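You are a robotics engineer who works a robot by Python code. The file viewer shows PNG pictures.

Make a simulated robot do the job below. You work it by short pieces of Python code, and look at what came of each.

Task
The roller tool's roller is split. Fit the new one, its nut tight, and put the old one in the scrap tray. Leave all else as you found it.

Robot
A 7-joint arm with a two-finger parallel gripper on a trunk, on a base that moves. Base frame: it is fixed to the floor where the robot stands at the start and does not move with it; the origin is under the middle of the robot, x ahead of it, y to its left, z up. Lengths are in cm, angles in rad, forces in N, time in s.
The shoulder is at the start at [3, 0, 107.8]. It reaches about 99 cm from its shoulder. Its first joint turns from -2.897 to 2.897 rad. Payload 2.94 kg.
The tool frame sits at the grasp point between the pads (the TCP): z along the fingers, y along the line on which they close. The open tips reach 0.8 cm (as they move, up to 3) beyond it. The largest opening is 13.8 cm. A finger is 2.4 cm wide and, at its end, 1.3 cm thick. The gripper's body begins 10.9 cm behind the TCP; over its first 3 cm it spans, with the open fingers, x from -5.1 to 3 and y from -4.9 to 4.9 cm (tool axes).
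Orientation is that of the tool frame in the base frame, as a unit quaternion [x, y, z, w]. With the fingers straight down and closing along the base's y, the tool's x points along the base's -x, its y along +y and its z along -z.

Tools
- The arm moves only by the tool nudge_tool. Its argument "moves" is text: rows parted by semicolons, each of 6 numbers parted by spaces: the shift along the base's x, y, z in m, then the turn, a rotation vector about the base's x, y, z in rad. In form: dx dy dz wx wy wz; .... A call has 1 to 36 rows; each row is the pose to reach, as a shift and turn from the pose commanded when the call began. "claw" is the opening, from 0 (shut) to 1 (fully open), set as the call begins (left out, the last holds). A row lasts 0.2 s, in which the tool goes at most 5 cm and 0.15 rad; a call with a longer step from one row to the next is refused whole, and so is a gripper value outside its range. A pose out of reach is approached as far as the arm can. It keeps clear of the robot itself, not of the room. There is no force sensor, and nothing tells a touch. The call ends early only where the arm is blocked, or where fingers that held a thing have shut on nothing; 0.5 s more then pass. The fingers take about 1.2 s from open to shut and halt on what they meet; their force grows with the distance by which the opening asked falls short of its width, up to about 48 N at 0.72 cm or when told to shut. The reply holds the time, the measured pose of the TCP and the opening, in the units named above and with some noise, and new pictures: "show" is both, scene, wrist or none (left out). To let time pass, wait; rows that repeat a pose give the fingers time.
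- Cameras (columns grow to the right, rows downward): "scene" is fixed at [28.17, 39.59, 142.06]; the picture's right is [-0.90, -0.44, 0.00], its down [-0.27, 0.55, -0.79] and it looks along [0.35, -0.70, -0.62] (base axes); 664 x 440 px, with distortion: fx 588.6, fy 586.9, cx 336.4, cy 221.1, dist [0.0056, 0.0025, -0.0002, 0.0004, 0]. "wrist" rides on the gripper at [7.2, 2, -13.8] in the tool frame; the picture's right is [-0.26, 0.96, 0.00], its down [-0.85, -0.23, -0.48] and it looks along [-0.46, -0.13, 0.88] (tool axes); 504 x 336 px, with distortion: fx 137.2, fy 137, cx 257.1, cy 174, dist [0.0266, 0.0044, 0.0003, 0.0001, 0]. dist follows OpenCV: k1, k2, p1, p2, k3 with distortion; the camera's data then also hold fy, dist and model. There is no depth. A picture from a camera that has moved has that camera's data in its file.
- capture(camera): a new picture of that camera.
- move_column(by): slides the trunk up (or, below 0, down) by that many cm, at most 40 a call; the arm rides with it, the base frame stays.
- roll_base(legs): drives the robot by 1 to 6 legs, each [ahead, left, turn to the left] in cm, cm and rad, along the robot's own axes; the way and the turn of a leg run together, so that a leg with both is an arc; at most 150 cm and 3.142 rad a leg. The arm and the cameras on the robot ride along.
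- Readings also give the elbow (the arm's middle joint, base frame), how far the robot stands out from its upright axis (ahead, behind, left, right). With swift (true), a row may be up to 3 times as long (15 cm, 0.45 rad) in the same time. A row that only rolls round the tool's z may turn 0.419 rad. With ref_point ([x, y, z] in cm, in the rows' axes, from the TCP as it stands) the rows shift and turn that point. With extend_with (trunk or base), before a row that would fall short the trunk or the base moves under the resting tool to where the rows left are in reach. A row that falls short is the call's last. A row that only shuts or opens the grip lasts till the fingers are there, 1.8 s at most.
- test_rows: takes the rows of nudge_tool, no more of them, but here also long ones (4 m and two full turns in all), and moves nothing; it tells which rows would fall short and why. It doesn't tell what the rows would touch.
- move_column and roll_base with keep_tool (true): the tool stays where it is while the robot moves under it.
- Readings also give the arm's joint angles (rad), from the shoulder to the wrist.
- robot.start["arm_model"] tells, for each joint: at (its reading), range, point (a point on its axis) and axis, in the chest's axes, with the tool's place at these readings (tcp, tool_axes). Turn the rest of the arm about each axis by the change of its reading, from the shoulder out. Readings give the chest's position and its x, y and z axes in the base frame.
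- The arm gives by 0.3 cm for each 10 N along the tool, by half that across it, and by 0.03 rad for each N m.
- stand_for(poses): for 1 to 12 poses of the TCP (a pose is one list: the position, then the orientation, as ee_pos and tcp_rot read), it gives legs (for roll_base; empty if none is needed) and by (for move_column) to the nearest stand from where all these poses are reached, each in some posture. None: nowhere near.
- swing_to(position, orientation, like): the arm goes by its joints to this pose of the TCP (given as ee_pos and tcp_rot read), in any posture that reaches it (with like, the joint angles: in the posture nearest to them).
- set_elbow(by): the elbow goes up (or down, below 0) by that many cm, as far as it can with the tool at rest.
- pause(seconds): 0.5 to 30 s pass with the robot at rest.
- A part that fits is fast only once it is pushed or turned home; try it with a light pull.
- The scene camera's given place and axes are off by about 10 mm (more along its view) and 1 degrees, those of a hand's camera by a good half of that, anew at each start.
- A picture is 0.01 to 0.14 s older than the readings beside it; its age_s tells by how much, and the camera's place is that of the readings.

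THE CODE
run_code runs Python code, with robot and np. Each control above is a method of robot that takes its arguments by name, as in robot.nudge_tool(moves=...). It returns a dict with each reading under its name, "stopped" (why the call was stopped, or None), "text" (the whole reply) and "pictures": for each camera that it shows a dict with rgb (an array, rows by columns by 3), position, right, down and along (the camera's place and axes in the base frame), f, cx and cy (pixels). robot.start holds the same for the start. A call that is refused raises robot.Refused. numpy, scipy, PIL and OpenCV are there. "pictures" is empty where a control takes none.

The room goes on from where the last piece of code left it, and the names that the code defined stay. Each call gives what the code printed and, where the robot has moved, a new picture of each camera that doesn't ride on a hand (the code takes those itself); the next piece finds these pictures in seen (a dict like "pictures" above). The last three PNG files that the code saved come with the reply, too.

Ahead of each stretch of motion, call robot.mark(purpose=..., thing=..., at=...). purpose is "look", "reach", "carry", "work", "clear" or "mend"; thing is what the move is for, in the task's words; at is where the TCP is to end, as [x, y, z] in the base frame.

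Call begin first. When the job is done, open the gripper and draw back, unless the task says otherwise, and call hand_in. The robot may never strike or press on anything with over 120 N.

Request:
begin()

```text
The code runs in /workdir/runs/start0.
time_s: 0.0
ee_pos: [39.2, -15.72, 99.95]
tcp_rot: [0.0, 1.0, -0.001, 0.0]
finger_gap: 13.78
joint angles: [0.309, 0.131, -0.112, 2.007, 0.016, 1.004, -0.428]
elbow: [10.44, -2.85, 142.99]
trunk travel left (down, up): [-29.8, 15.5]
robot x, y, heading: [0.03, 0.02, -0.003]
stands out: [44.3, 28.3, 28.3, 28.3]
chest position: [0.03, -0.02, 107.91]
chest axes: [[1.0, 0.0, 0.0], [0.0, 1.0, 0.0], [0.0, 0.0, 1.0]]
at 0 s; pictures: scene
```

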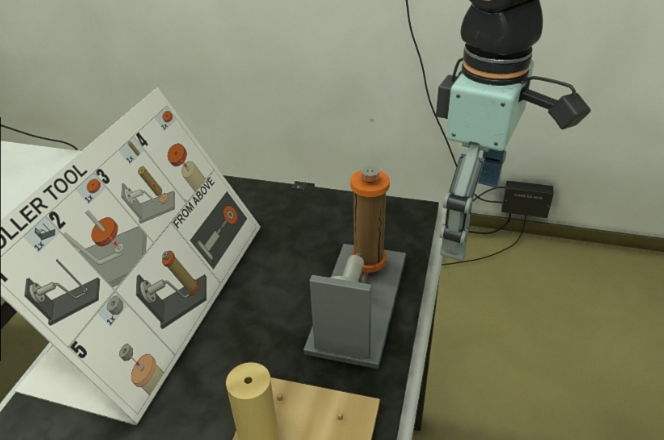

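```python
from PIL import Image
import cv2, json
print({k:v for k,v in robot.start.items() if k not in('pictures','text')})
def save(p,name,s=2,crop=None):
    im=Image.fromarray(p['rgb'] if isinstance(p,dict) else p)
    if crop: im=im.crop(crop)
    im=im.resize((int(im.width*s),int(im.height*s)),Image.LANCZOS); im.save(name)
r=robot.capture(camera='scene'); S0=r['pictures']['scene']
r=robot.capture(camera='wrist'); W0=r['pictures']['wrist']
print({k:v for k,v in S0.items() if k!='rgb'})
print({k:v for k,v in W0.items() if k!='rgb'})
save(S0,'s0.png',2); save(W0,'w0.png',3); save(S0,'sheet.png',4,(0,80,270,430))
```

```text
{'stopped': None, 'time_s': 0.0, 'ee_pos': [39.2, -15.72, 99.95], 'tcp_rot': [0.0, 1.0, -0.001, 0.0], 'finger_gap': 13.78, 'joint angles': [0.309, 0.131, -0.112, 2.007, 0.016, 1.004, -0.428], 'elbow': [10.44, -2.85, 142.99], 'trunk travel left (down, up)': [-29.8, 15.5], 'robot x, y, heading': [0.03, 0.02, -0.003], 'stands out': [44.3, 28.3, 28.3, 28.3], 'chest position': [0.03, -0.02, 107.91], 'chest axes': [[1.0, 0.0, 0.0], [0.0, 1.0, 0.0], [0.0, 0.0, 1.0]], 'arm_model': {'at': [0.30805, 0.1316, -0.111, 2.00661, 0.01658, 1.00374, -0.42691], 'range': [[-2.86234, 2.86234], [-1.46608, 2.05949], [-2.56563, 2.56563], [0.03491, 2.56563], [-2.86234, 2.86234], [-2.00713, 2.00713], [-3.00197, 3.00197]], 'point': [[3.0, 0.0, -14.0], [3.0, 0.0, 0.0], [4.35, -0.43, 10.71], [10.6, -2.82, 35.24], [20.9, -7.44, 32.11], [39.17, -15.76, 19.34], [39.17, -15.77, 12.34]], 'axis': [[0.0, 0.0, -1.0], [0.3033, 0.9529, 0.0], [0.1251, -0.0398, 0.9913], [0.406, 0.9138, -0.0145], [0.7678, -0.3497, -0.5368], [0.4141, 0.9102, -0.0006], [0.0001, -0.0007, -1.0]], 'slides': [False, False, False, False, False, False, False], 'tcp': [39.17, -15.78, -7.86], 'tool_axes': [[-1.0, 0.0001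, -0.0001], [0.0001, 1.0, -0.0007], [0.0001, -0.0007, -1.0]]}}
{'position': array([ 28.17,  39.59, 142.06]), 'right': array([-0.8958, -0.4444,  0.    ]), 'down': array([-0.2749,  0.5541, -0.7857]), 'along': array([ 0.3492, -0.7039, -0.6185]), 'f': 588.6, 'cx': 336.4, 'cy': 221.1, 'fy': 586.9, 'dist': array([ 0.0056,  0.0025, -0.0002,  0.0004,  0.    ]), 'model': 'radial', 'age_s': 0.045}
{'position': array([ 32.01, -13.79, 113.67]), 'right': array([2.616e-01, 9.651e-01, 5.000e-04]), 'down': array([ 0.8491, -0.2303,  0.4753]), 'along': array([ 0.4589, -0.124 , -0.8798]), 'f': 137.2, 'cx': 257.1, 'cy': 174.0, 'fy': 137.0, 'dist': array([0.0266, 0.0044, 0.0003, 0.0001, 0.    ]), 'model': 'radial', 'age_s': 0.024}
at 0 s; pictures: s0.png, w0.png, sheet.png
```

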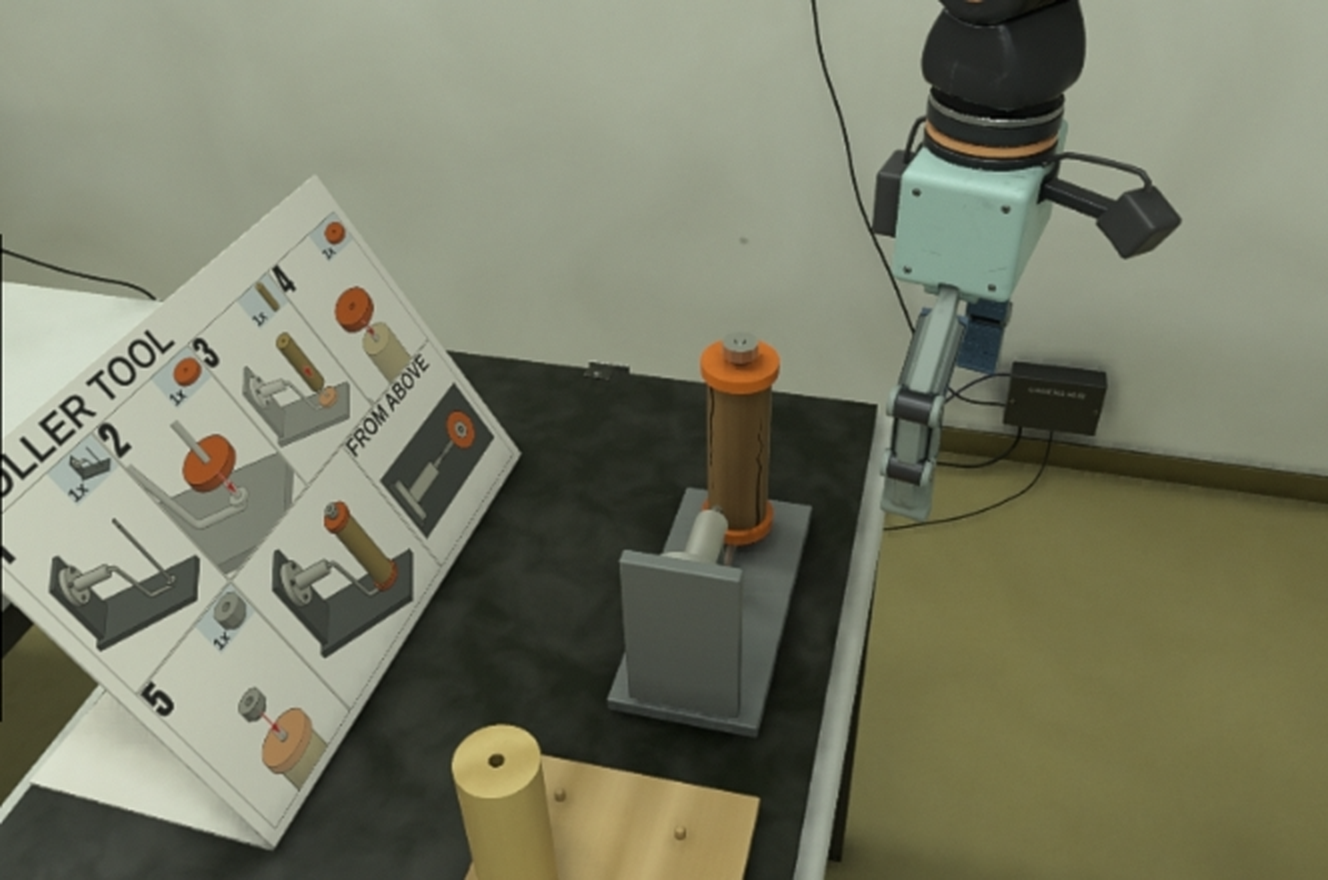

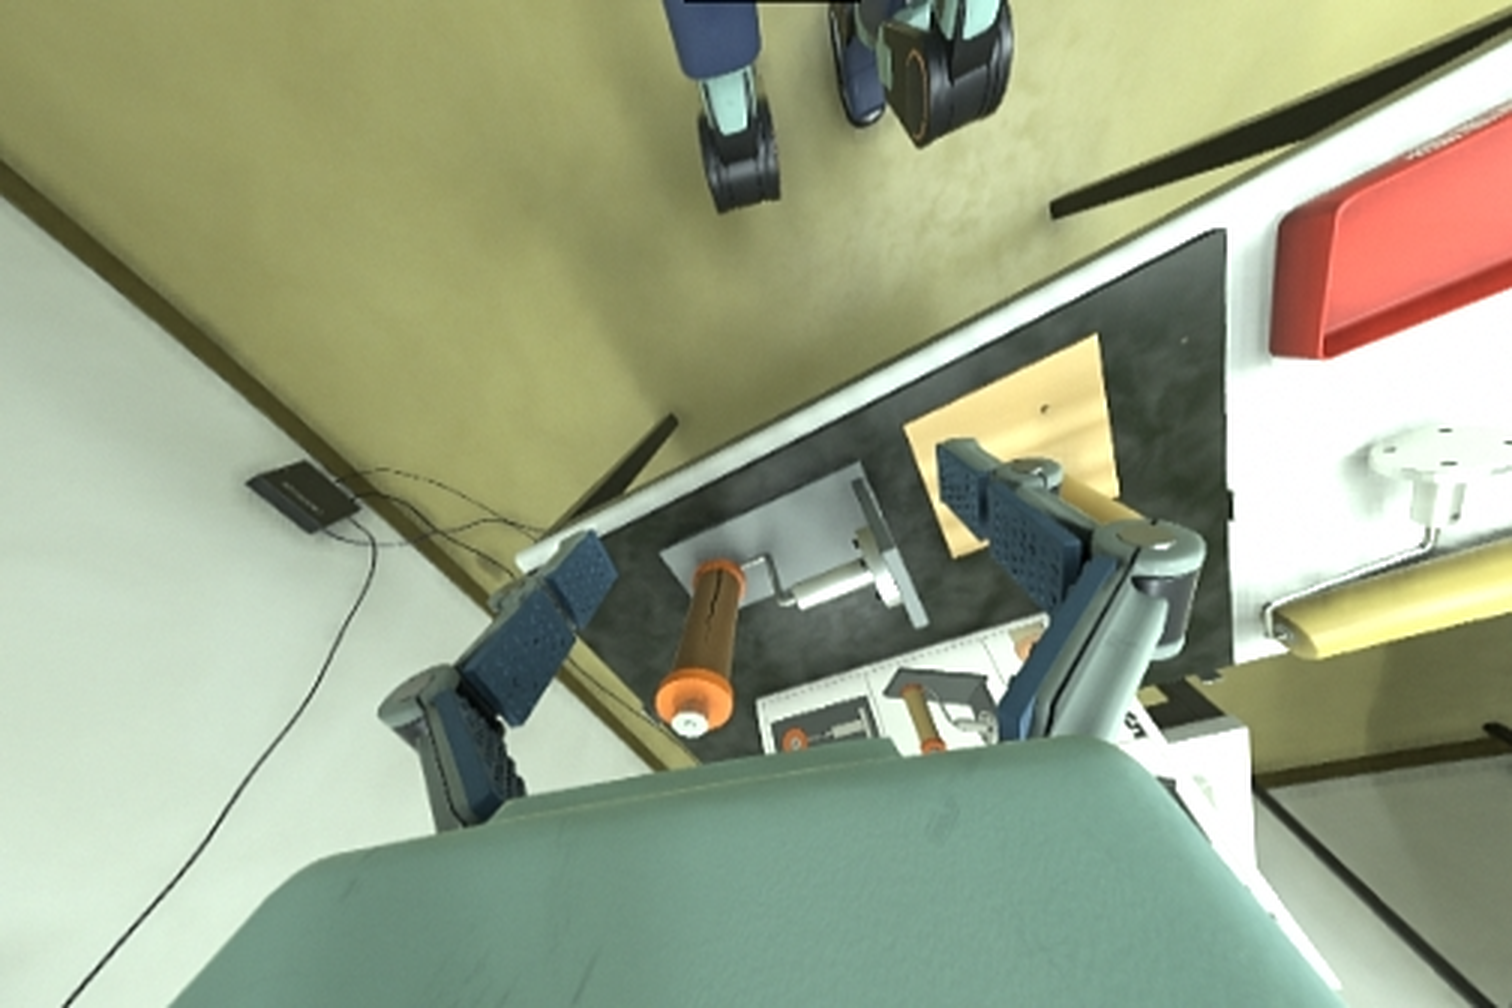

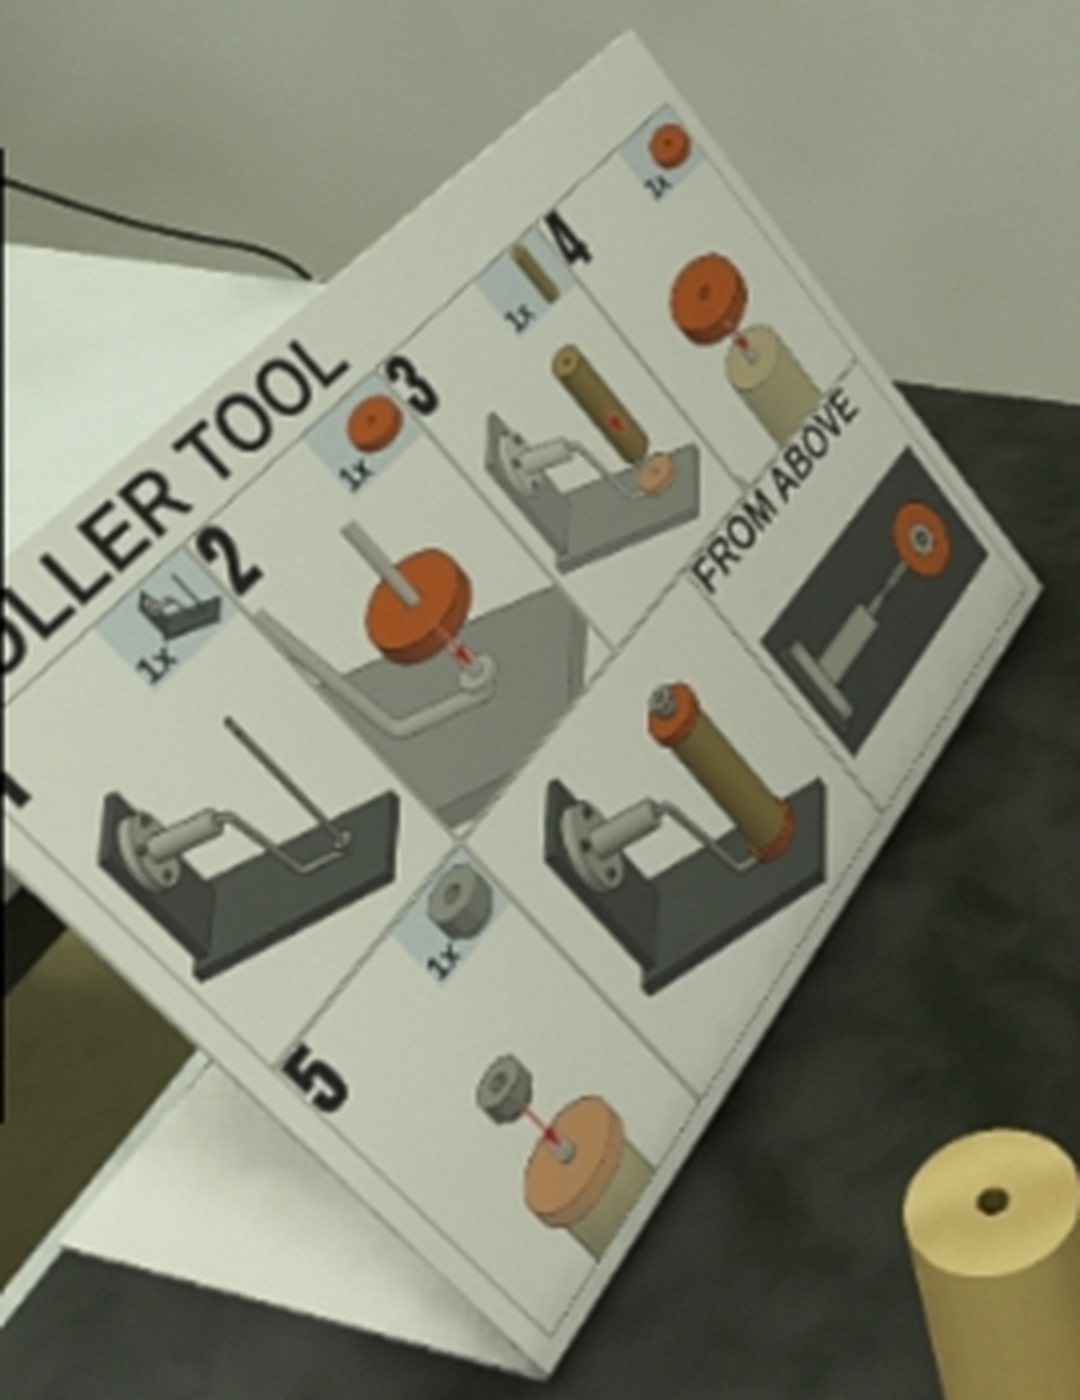

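```python
def camK(p): return np.array([[p['f'],0,p['cx']],[0,p.get('fy',p['f']),p['cy']],[0,0,1.]])
def camR(p): return np.array([p['right'],p['down'],p['along']],float)
def ray(p,uv):
    n=cv2.undistortPointsIter(np.array([[uv]],float),camK(p),np.array(p['dist'],float),None,None,(3,100,1e-9))[0,0]
    d=camR(p).T@np.array([n[0],n[1],1.]); return np.array(p['position'],float),d/np.linalg.norm(d)
def proj(p,X):
    X=np.atleast_2d(np.array(X,float)); c=(X-p['position'])@camR(p).T
    return cv2.projectPoints(c,np.zeros(3),np.zeros(3),camK(p),np.array(p['dist'],float))[0][:,0]
def onz(p,uv,z):
    o,d=ray(p,uv); return o+d*(z-o[2])/d[2]
def tri(obs):
    A=np.zeros((3,3));b=np.zeros(3);R=[ray(p,uv) for p,uv in obs]
    for o,d in R:
        M=np.eye(3)-np.outer(d,d);A+=M;b+=M@o
    X=np.linalg.solve(A,b)
    return X,[round(float(np.linalg.norm(np.cross(X-o,d))),2) for o,d in R]
from PIL import ImageDraw
def grid(p,name,crop,s,step=10,pts=None):
    rgb=p['rgb'] if isinstance(p,dict) else p
    im=Image.fromarray(rgb).crop(crop); im=im.resize((im.width*s,im.height*s),Image.BICUBIC)
    d=ImageDraw.Draw(im)
    for x in range((crop[0]//step+1)*step,crop[2],step):
        X=(x-crop[0]+.5)*s; d.line([X,0,X,8],fill=(255,255,0)); d.text((X-8,9),str(x),fill=(255,255,0))
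        for y in range((crop[1]//step+1)*step,crop[3],step):
            Y=(y-crop[1]+.5)*s; d.ellipse([X-1,Y-1,X+1,Y+1],fill=(0,255,255))
    for y in range((crop[1]//step+1)*step,crop[3],step):
        Y=(y-crop[1]+.5)*s; d.line([0,Y,8,Y],fill=(255,255,0)); d.text((10,Y-5),str(y),fill=(255,255,0))
    if pts is not None:
        for u,v in pts:
            X=(u-crop[0]+.5)*s;Y=(v-crop[1]+.5)*s; d.ellipse([X-1.5,Y-1.5,X+1.5,Y+1.5],fill=(255,0,255))
    im.save(name)
def avg(cam,n=8):
    ps=[robot.capture(camera=cam)['pictures'][cam] for i in range(n)]
    p=dict(ps[0]); p['rgb']=np.mean([q['rgb'].astype(float) for q in ps],0).round().astype(np.uint8)
    for k in('position','right','down','along'): p[k]=np.mean([q[k] for q in ps],0)
    return p
S0=avg('scene');W0=avg('wrist')
grid(S0,'a.png',(330,155,410,285),10)
grid(W0,'b.png',(205,140,330,255),10)
grid(W0,'c.png',(290,10,504,240),6)
```

```text
at 0 s; pictures: a.png, b.png, c.png
```

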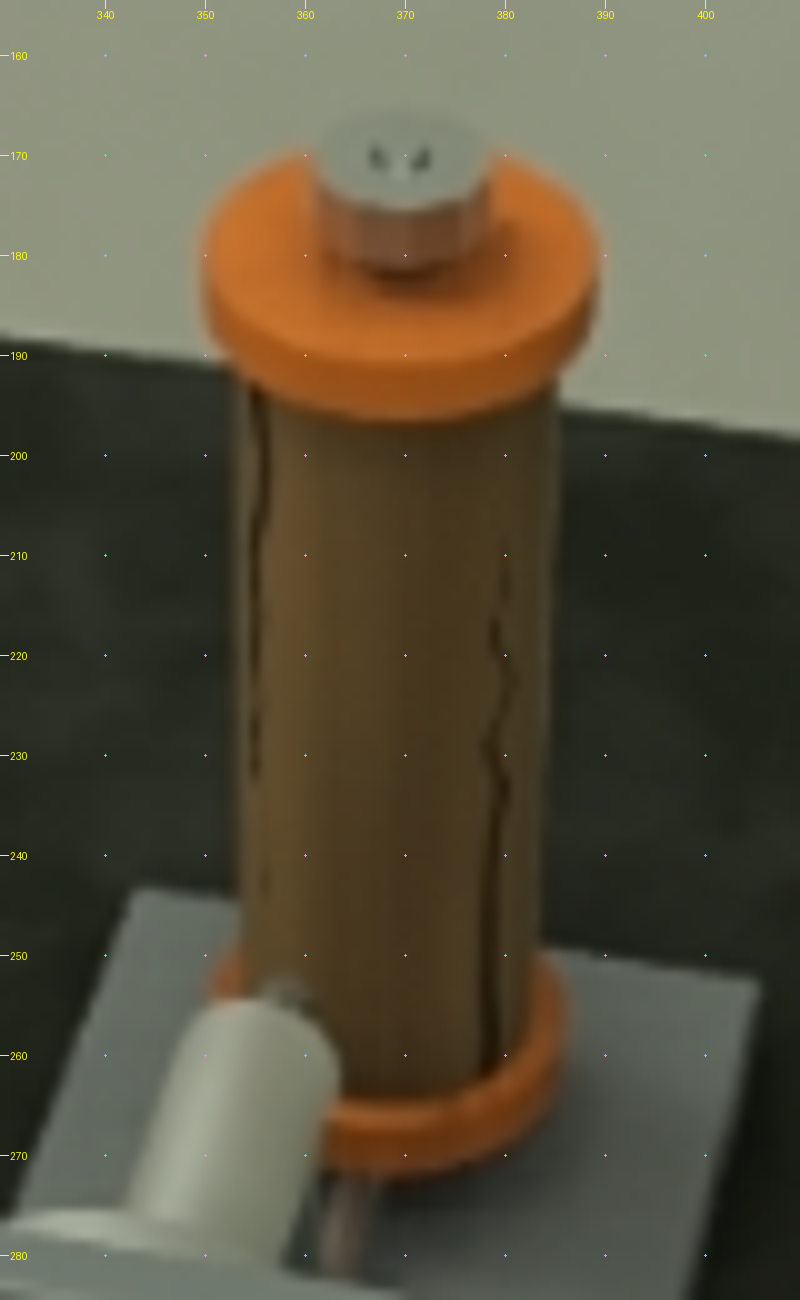

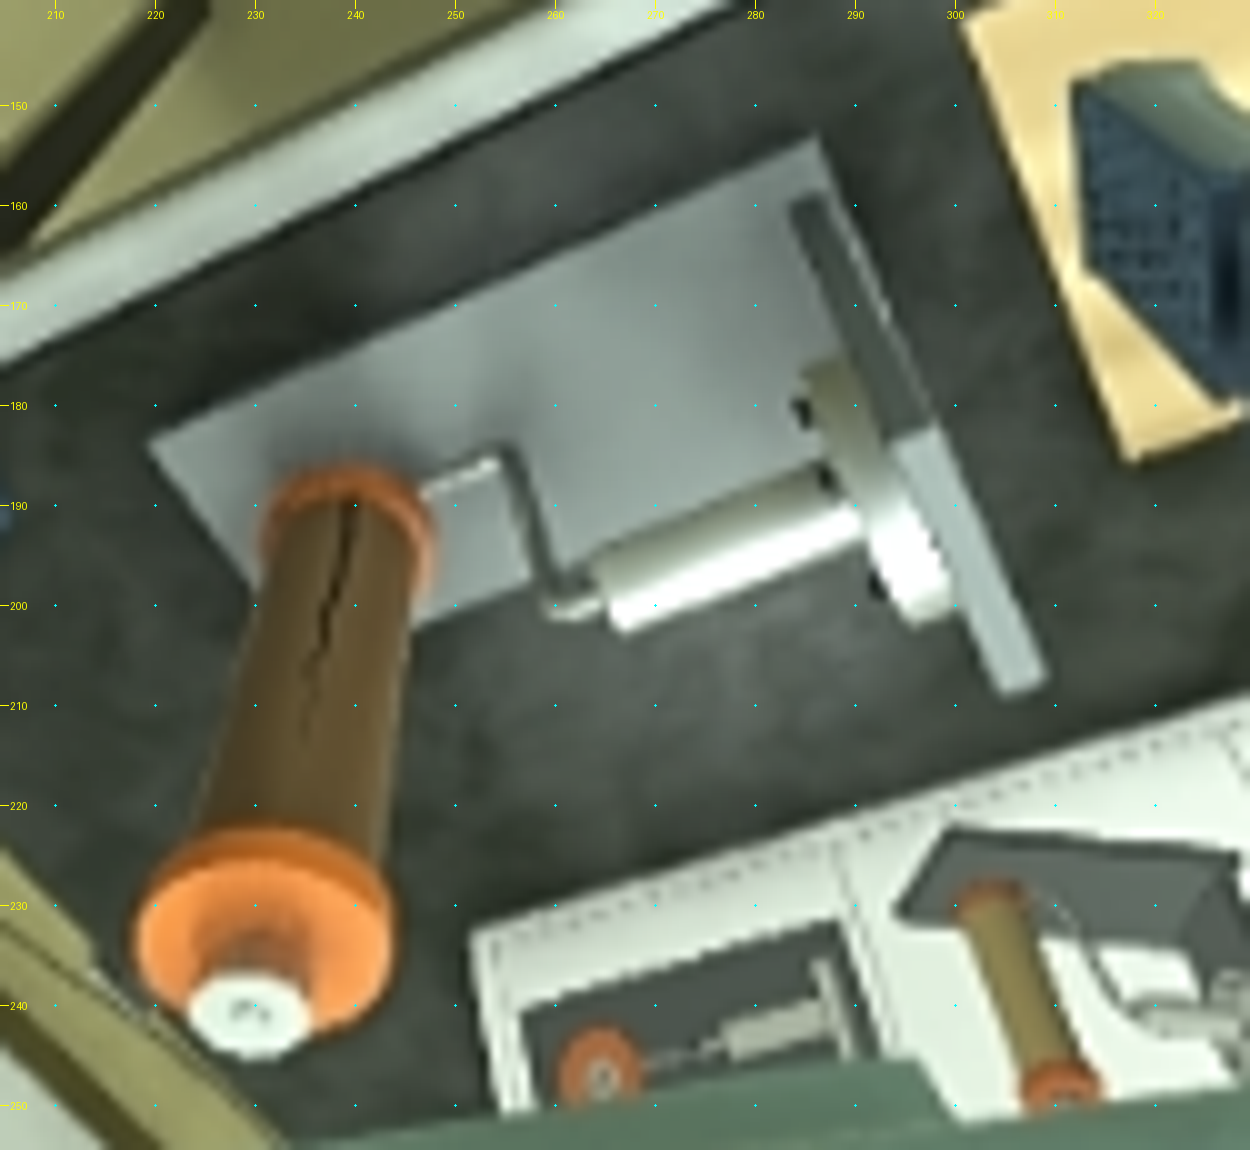

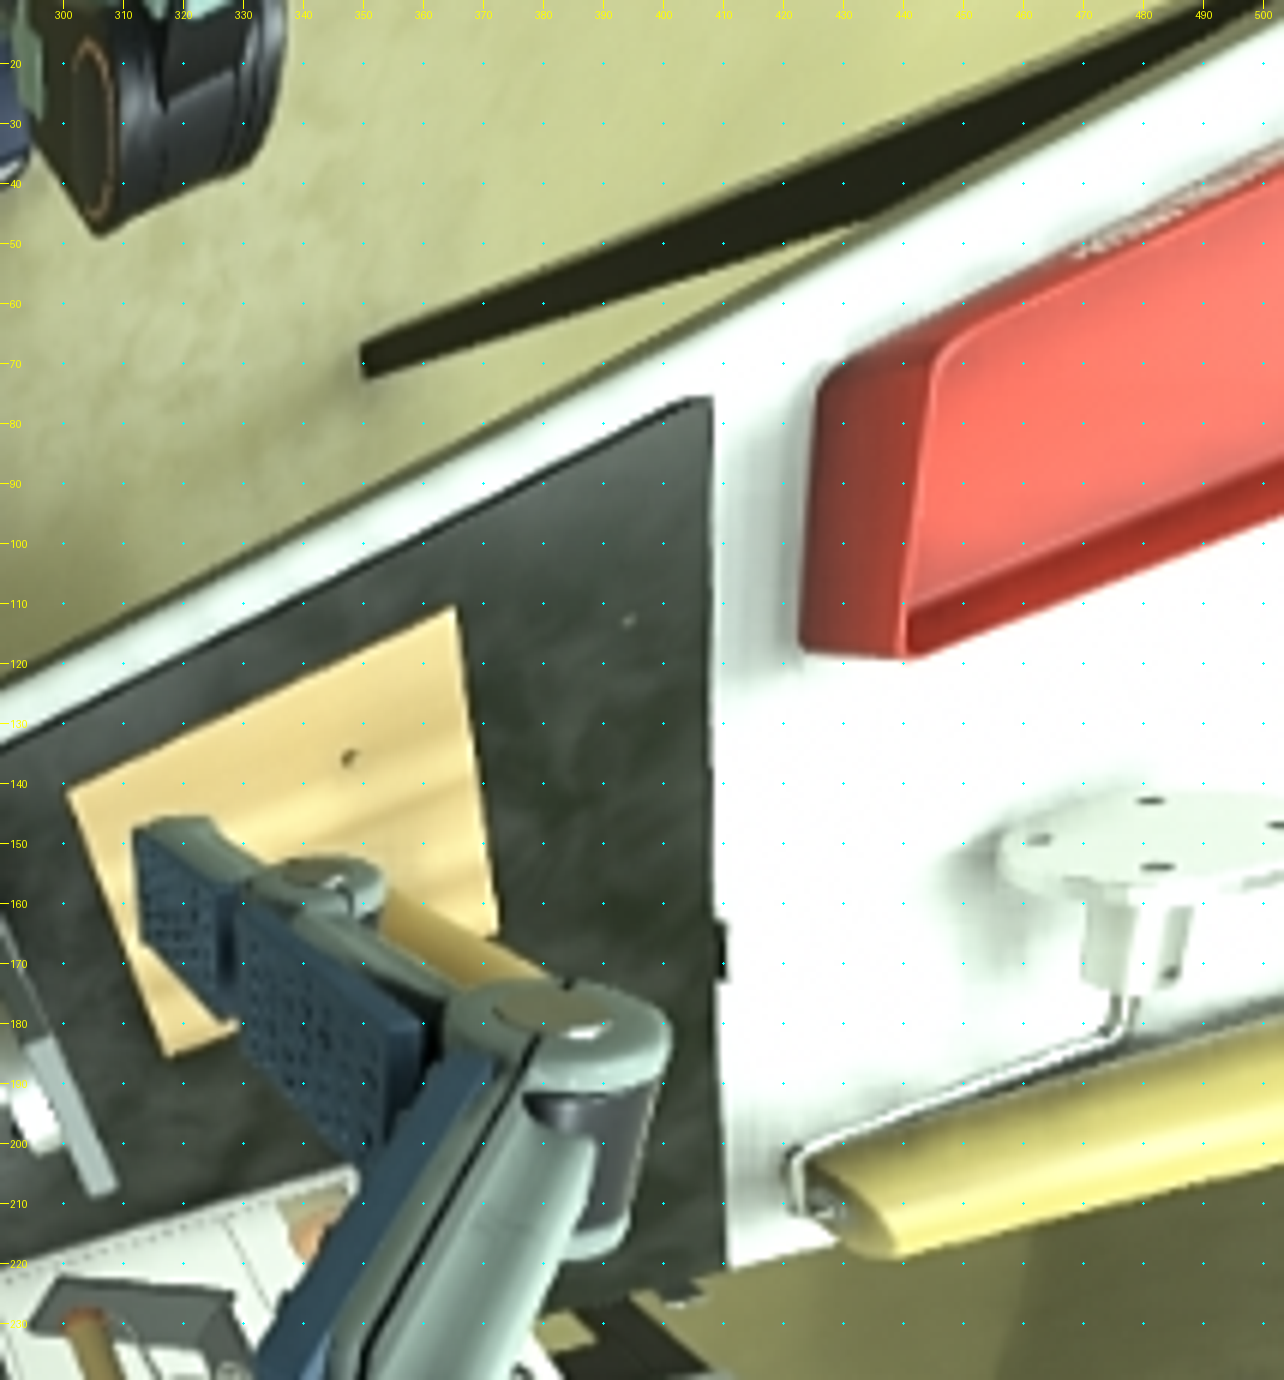

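```python
grid(S0,'a.png',(290,230,420,380),8)
grid(S0,'b.png',(210,345,400,440),7)
grid(S0,'c.png',(420,60,600,275),6)
```

```text
at 0 s; pictures: a.png, b.png, c.png
```

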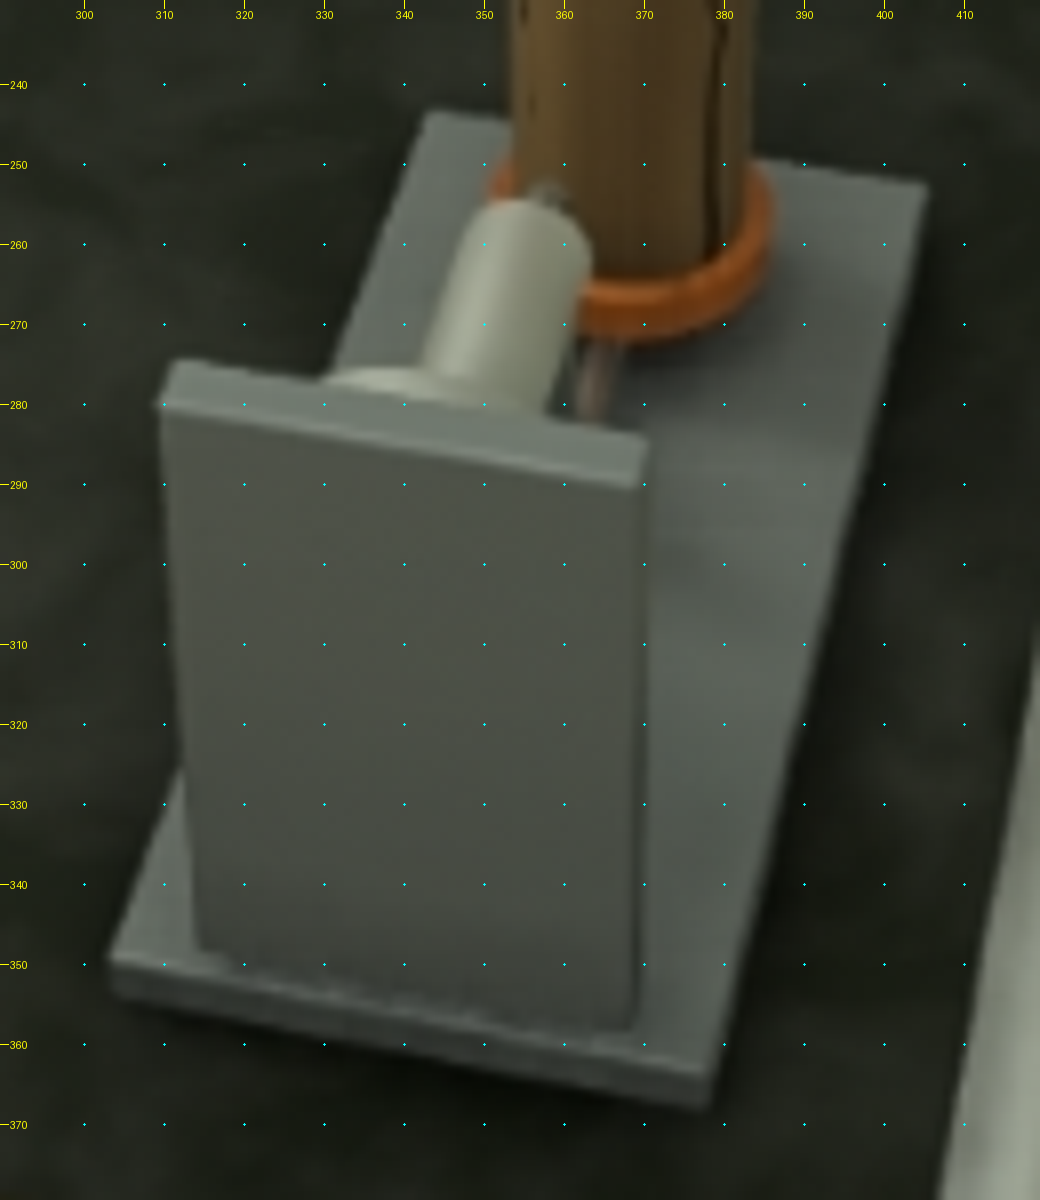

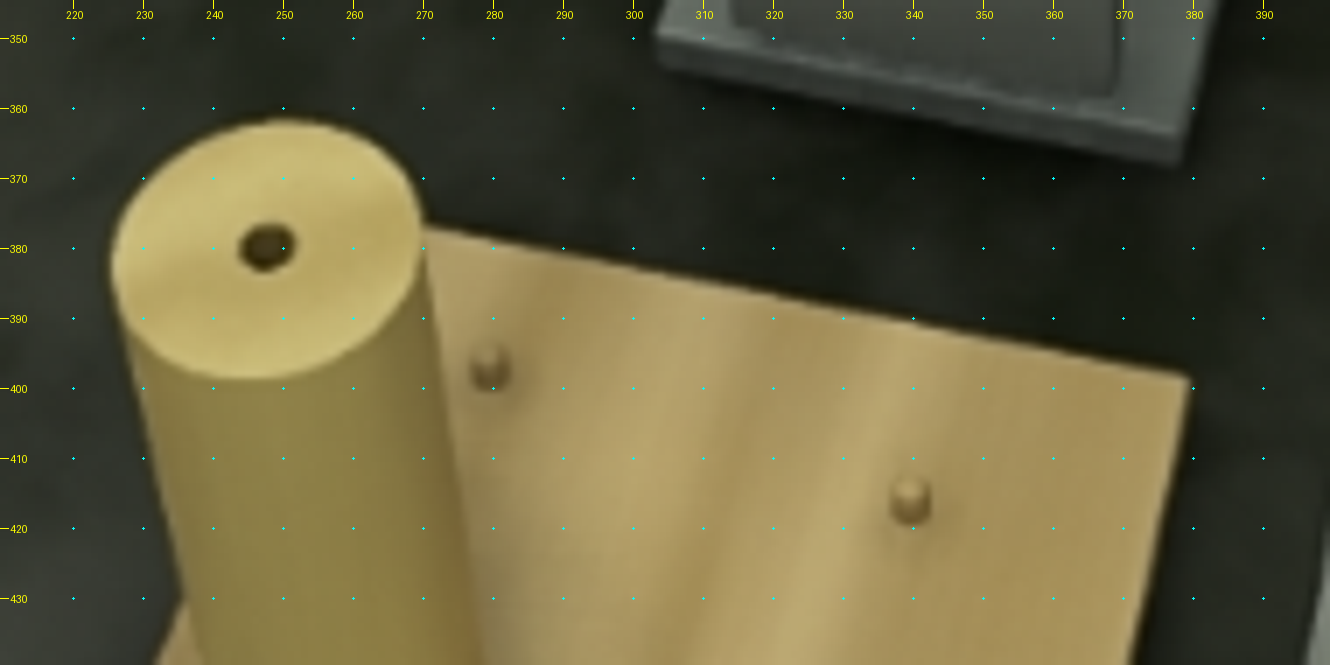

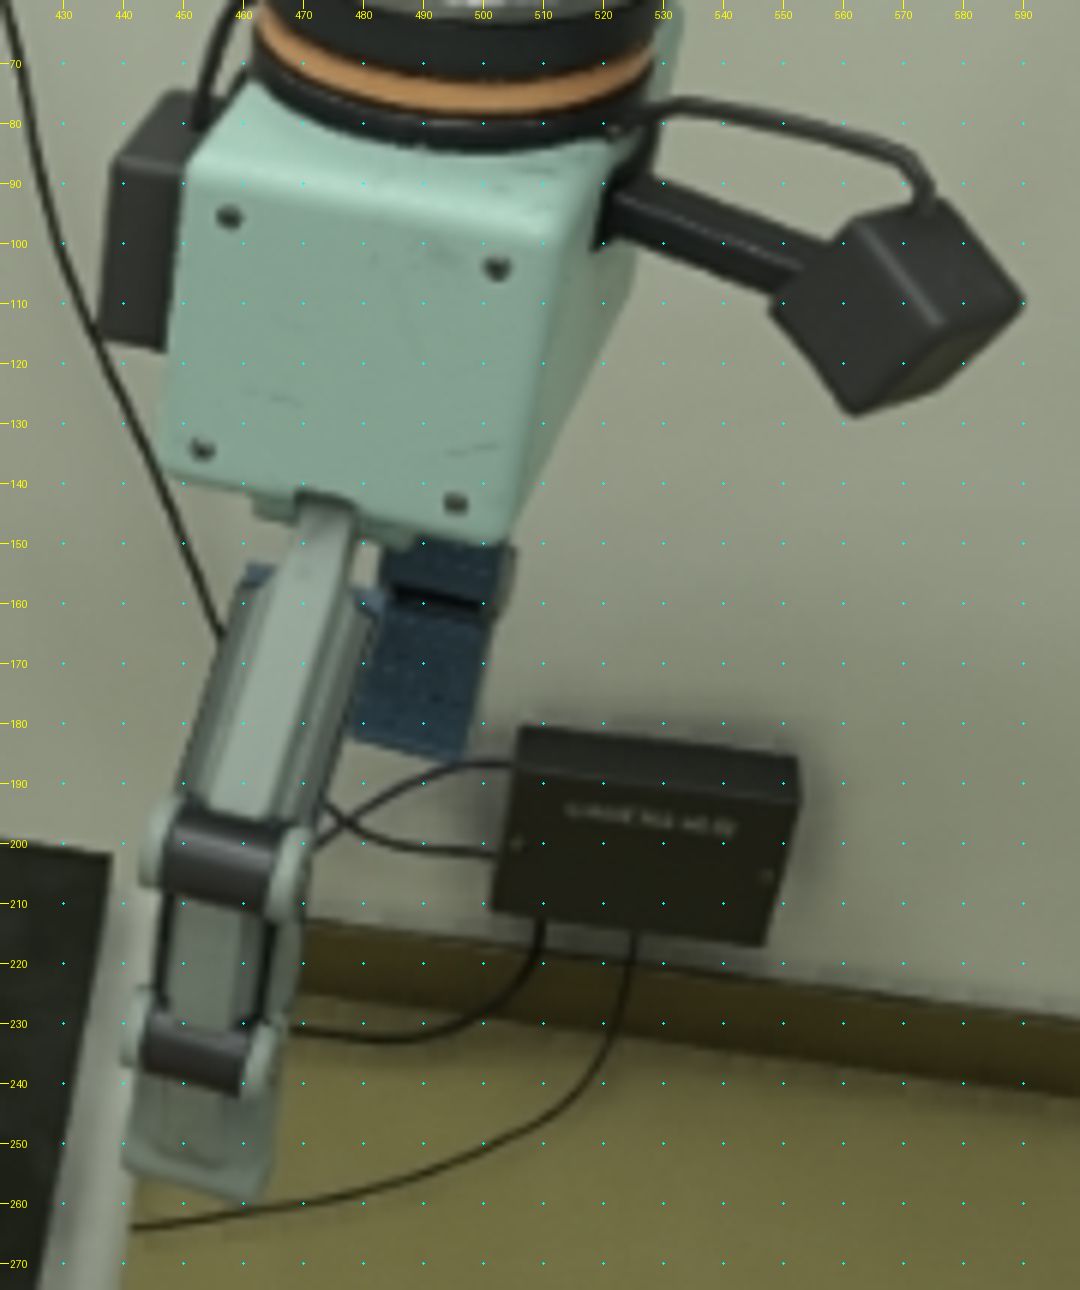

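```python
np.set_printoptions(precision=2,suppress=True)
M={'nut':((369.6,170.3),(229.5,241)),
'base_nr':((405.5,252.6),(219.2,183.7)),
'base_nl':((378.3,363.7),(286,153)),
'plate_near_in':((370.5,284.2),(293.3,183.7)),
'plate_near_out':((369,290.3),(298.3,182)),
'plate_far_out':((309,280),(309.2,207.3)),
'plate_far_in':((311.3,274.3),(304.5,209.2)),
'board_nr':((379.5,398.3),(300.5,141.2)),
}
for k,(a,b) in M.items(): print(k,*tri([(S0,a),(W0,b)]))
for y in (6.9,-6.9):
  for x in (1.2,-1.2):
    X=[39.2+x,-15.72+y,99.95-.8]; print(X,proj(S0,X),proj(W0,X))
```

```text
nut [ 55.36 -26.04  95.36] [0.18, 0.18]
base_nr [ 50.49 -30.69  78.27] [0.18, 0.18]
base_nl [46.42 -9.28 76.52] [0.53, 0.53]
plate_near_in [ 48.38 -10.52  89.68] [0.25, 0.25]
plate_near_out [48.16 -9.48 89.68] [0.31, 0.31]
plate_far_out [55.8  -7.92 89.5 ] [0.24, 0.24]
plate_far_in [56.06 -9.   89.51] [0.26, 0.26]
board_nr [44.36 -4.77 75.65] [0.6, 0.6]
[40.400000000000006, -8.82, 99.15] [[432.21 253.02]] [[317.28 166.08]]
[38.0, -8.82, 99.15] [[453.24 259.49]] [[315.96 146.64]]
[40.400000000000006, -22.62, 99.15] [[468.17 188.68]] [[207.86 191.52]]
[38.0, -22.62, 99.15] [[486.85 193.56]] [[199.35 175.82]]
at 0 s; pictures: none, as the robot has not moved
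```

```python
from scipy.spatial.transform import Rotation as Ro
rs=[robot.capture(camera='wrist') for i in range(8)]
for r in rs: print(r.get('ee_pos'),r.get('tcp_rot'),r.get('finger_gap'),r.get('joint angles'),r['pictures']['wrist']['position'],r['pictures']['wrist']['along'].round(4).tolist(),r.get('time_s'))
print(rs[0]['text'])
print('sheet',tri([(S0,(260,227)),(W0,(251.5,232.8))]),tri([(S0,(137,424)),(W0,(348.5,204))]))
for uv in [(426,73),(423,118),(408,76),(365.5,110.5),(372.5,165),(317.5,185.5),(300.5,141.2),(347.5,136)]: print(uv,onz(W0,uv,76))
for uv in [(446,68),(440,119),(503,37),(503,95)]: print(uv,onz(W0,uv,80))
print(robot.test_rows(moves='0.08 -0.05 0.04 0 0 -1.55; 0.16 -0.10 0.04 0 0 -3.1;0.16 -0.10 -0.02 0 0 -3.1')['text'])
```

```text
None None None None [ 32.01 -13.79 113.67] [0.4589, -0.124, -0.8798] None
None None None None [ 32.01 -13.79 113.67] [0.4589, -0.124, -0.8798] None
None None None None [ 32.01 -13.79 113.67] [0.4589, -0.124, -0.8798] None
None None None None [ 32.01 -13.79 113.67] [0.4589, -0.124, -0.8798] None
None None None None [ 32.01 -13.79 113.67] [0.4589, -0.124, -0.8798] None
None None None None [ 32.01 -13.79 113.67] [0.4589, -0.124, -0.8798] None
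None None None None [ 32.01 -13.79 113.67] [0.4589, -0.124, -0.8798] None
None None None None [ 32.01 -13.79 113.67] [0.4589, -0.124, -0.8798] None
taken
sheet (array([ 77.28, -28.37,  75.74]), [0.11, 0.11]) (array([73.26, 10.54, 72.52]), [1.37, 1.37])
(426, 73) [37.38 22.15 76.  ]
(423, 118) [47.2  24.36 76.  ]
(408, 76) [36.85 18.84 76.  ]
(365.5, 110.5) [41.51 11.15 76.  ]
(372.5, 165) [57.66 14.62 76.  ]
(317.5, 185.5) [60.9  -1.26 76.  ]
(300.5, 141.2) [44.86 -4.88 76.  ]
(347.5, 136) [46.81  7.33 76.  ]
(446, 68) [37.05 21.37 80.  ]
(440, 119) [46.81 23.64 80.  ]
(503, 37) [35.19 27.81 80.  ]
(503, 95) [45.16 32.58 80.  ]
every row is in reach
at 0 s; pictures: scene
```

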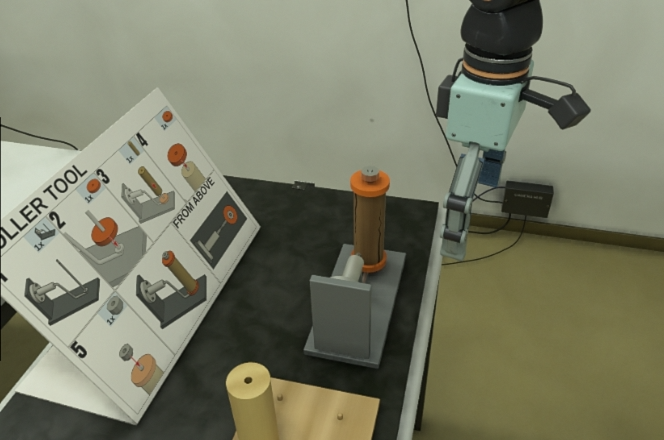

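```python
R0=Ro.from_quat([0,1,0,0])
def Ryaw(a): return Ro.from_rotvec([0,0,a])*R0
CMD={'p':np.array([39.2,-15.76,100.0]),'R':R0}
LOG=[]
def send(poses,claw=None,test=False,**kw):
    rows=[]
    for p,R in poses:
        d=(np.array(p,float)-CMD['p'])/100; w=(R*CMD['R'].inv()).as_rotvec()
        rows.append(' '.join('%.6f'%v for v in list(d)+list(w)))
    if test: return robot.test_rows(moves='; '.join(rows))['text']
    if claw is not None: kw['claw']=claw
    r=robot.nudge_tool(moves='; '.join(rows),**kw)
    CMD['p']=np.array(poses[-1][0],float);CMD['R']=poses[-1][1]
    e=(Ro.from_quat(r['tcp_rot'])*CMD['R'].inv()).as_rotvec()
    print('t',r['time_s'],'cmd',CMD['p'],'err',np.array(r['ee_pos'])-CMD['p'],'rot err',e.round(3).tolist(),'gap',r['finger_gap'],'q',r['joint angles'],'trunk',r['trunk travel left (down, up)'],'STOP' if r['stopped'] else '',r['stopped'] or '')
    LOG.append((CMD['p'].copy(),CMD['R'],r))
    return r
def line(p1,R1,p0=None,Rs=None,step=3.0,rstep=0.13,n=None):
    p0=CMD['p'] if p0 is None else np.array(p0,float); Rs=CMD['R'] if Rs is None else Rs
    p1=np.array(p1,float); w=(R1*Rs.inv()).as_rotvec()
    n=n or max(1,int(np.ceil(max(np.linalg.norm(p1-p0)/step,np.linalg.norm(w)/rstep))))
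    return [(p0+(p1-p0)*i/n,Ro.from_rotvec(w*i/n)*Rs) for i in range(1,n+1)]
V={}
def snap(name,n=8):
    V[name]={'S':avg('scene',n),'W':avg('wrist',n),'p':CMD['p'].copy(),'R':CMD['R'],'r':LOG[-1][2] if LOG else robot.start}
    return V[name]
V['0']={'S':S0,'W':W0,'p':CMD['p'].copy(),'R':R0,'r':robot.start}
robot.mark(purpose='reach',thing='nut',at=[55.4,-26.0,97.5])
send(line([45,-19.4,102],Ryaw(-1.05),rstep=.145),claw=0.42); snap('1')
send(line([51,-23.2,103],Ryaw(-2.1),rstep=.145)); snap('2')
send(line([55.4,-26.0,102],Ryaw(-3.05),rstep=.145)); snap('3')
print(LOG[-1][2]['text'])
for k in '123': save(V[k]['W'],f'w{k}.png',3)
```

```text
t 2.0 cmd [ 45.  -19.4 102. ] err [ 0.   -0.03  0.1 ] rot err [0.002, 0.003, 0.0] gap 5.82 q [0.236, 0.29, -0.239, 1.738, 0.075, 1.124, 0.555] trunk [-29.8, 15.5]  
t 4.1 cmd [ 51.  -23.2 103. ] err [-0.14  0.02 -0.07] rot err [0.001, 0.005, -0.002] gap 5.82 q [0.161, 0.494, -0.415, 1.442, 0.201, 1.253, 1.503] trunk [-29.8, 15.5]  
t 6.1 cmd [ 55.4 -26.  102. ] err [ 0.04 -0.08  0.  ] rot err [-0.0, 0.002, 0.0] gap 5.82 q [0.124, 0.689, -0.586, 1.208, 0.368, 1.349, 2.368] trunk [-29.8, 15.5]  
time_s: 6.1
ee_pos: [55.44, -26.08, 102.0]
tcp_rot: [0.999, 0.046, -0.001, 0.0]
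finger_gap: 5.82
joint angles: [0.124, 0.689, -0.586, 1.208, 0.368, 1.349, 2.368]
elbow: [27.72, -4.74, 134.01]
joints allow a turn about the tool's z of: [0.698, -5.934]
trunk travel left (down, up): [-29.8, 15.5]
robot x, y, heading: [0.03, 0.02, -0.003]
stands out: [65.2, 28.3, 28.3, 31.2]
chest position: [0.03, -0.02, 107.91]
chest axes: [[1.0, 0.0, 0.0], [0.0, 1.0, 0.0], [0.0, 0.0, 1.0]]
at 6 s; pictures: scene, w1.png, w2.png, w3.png
```

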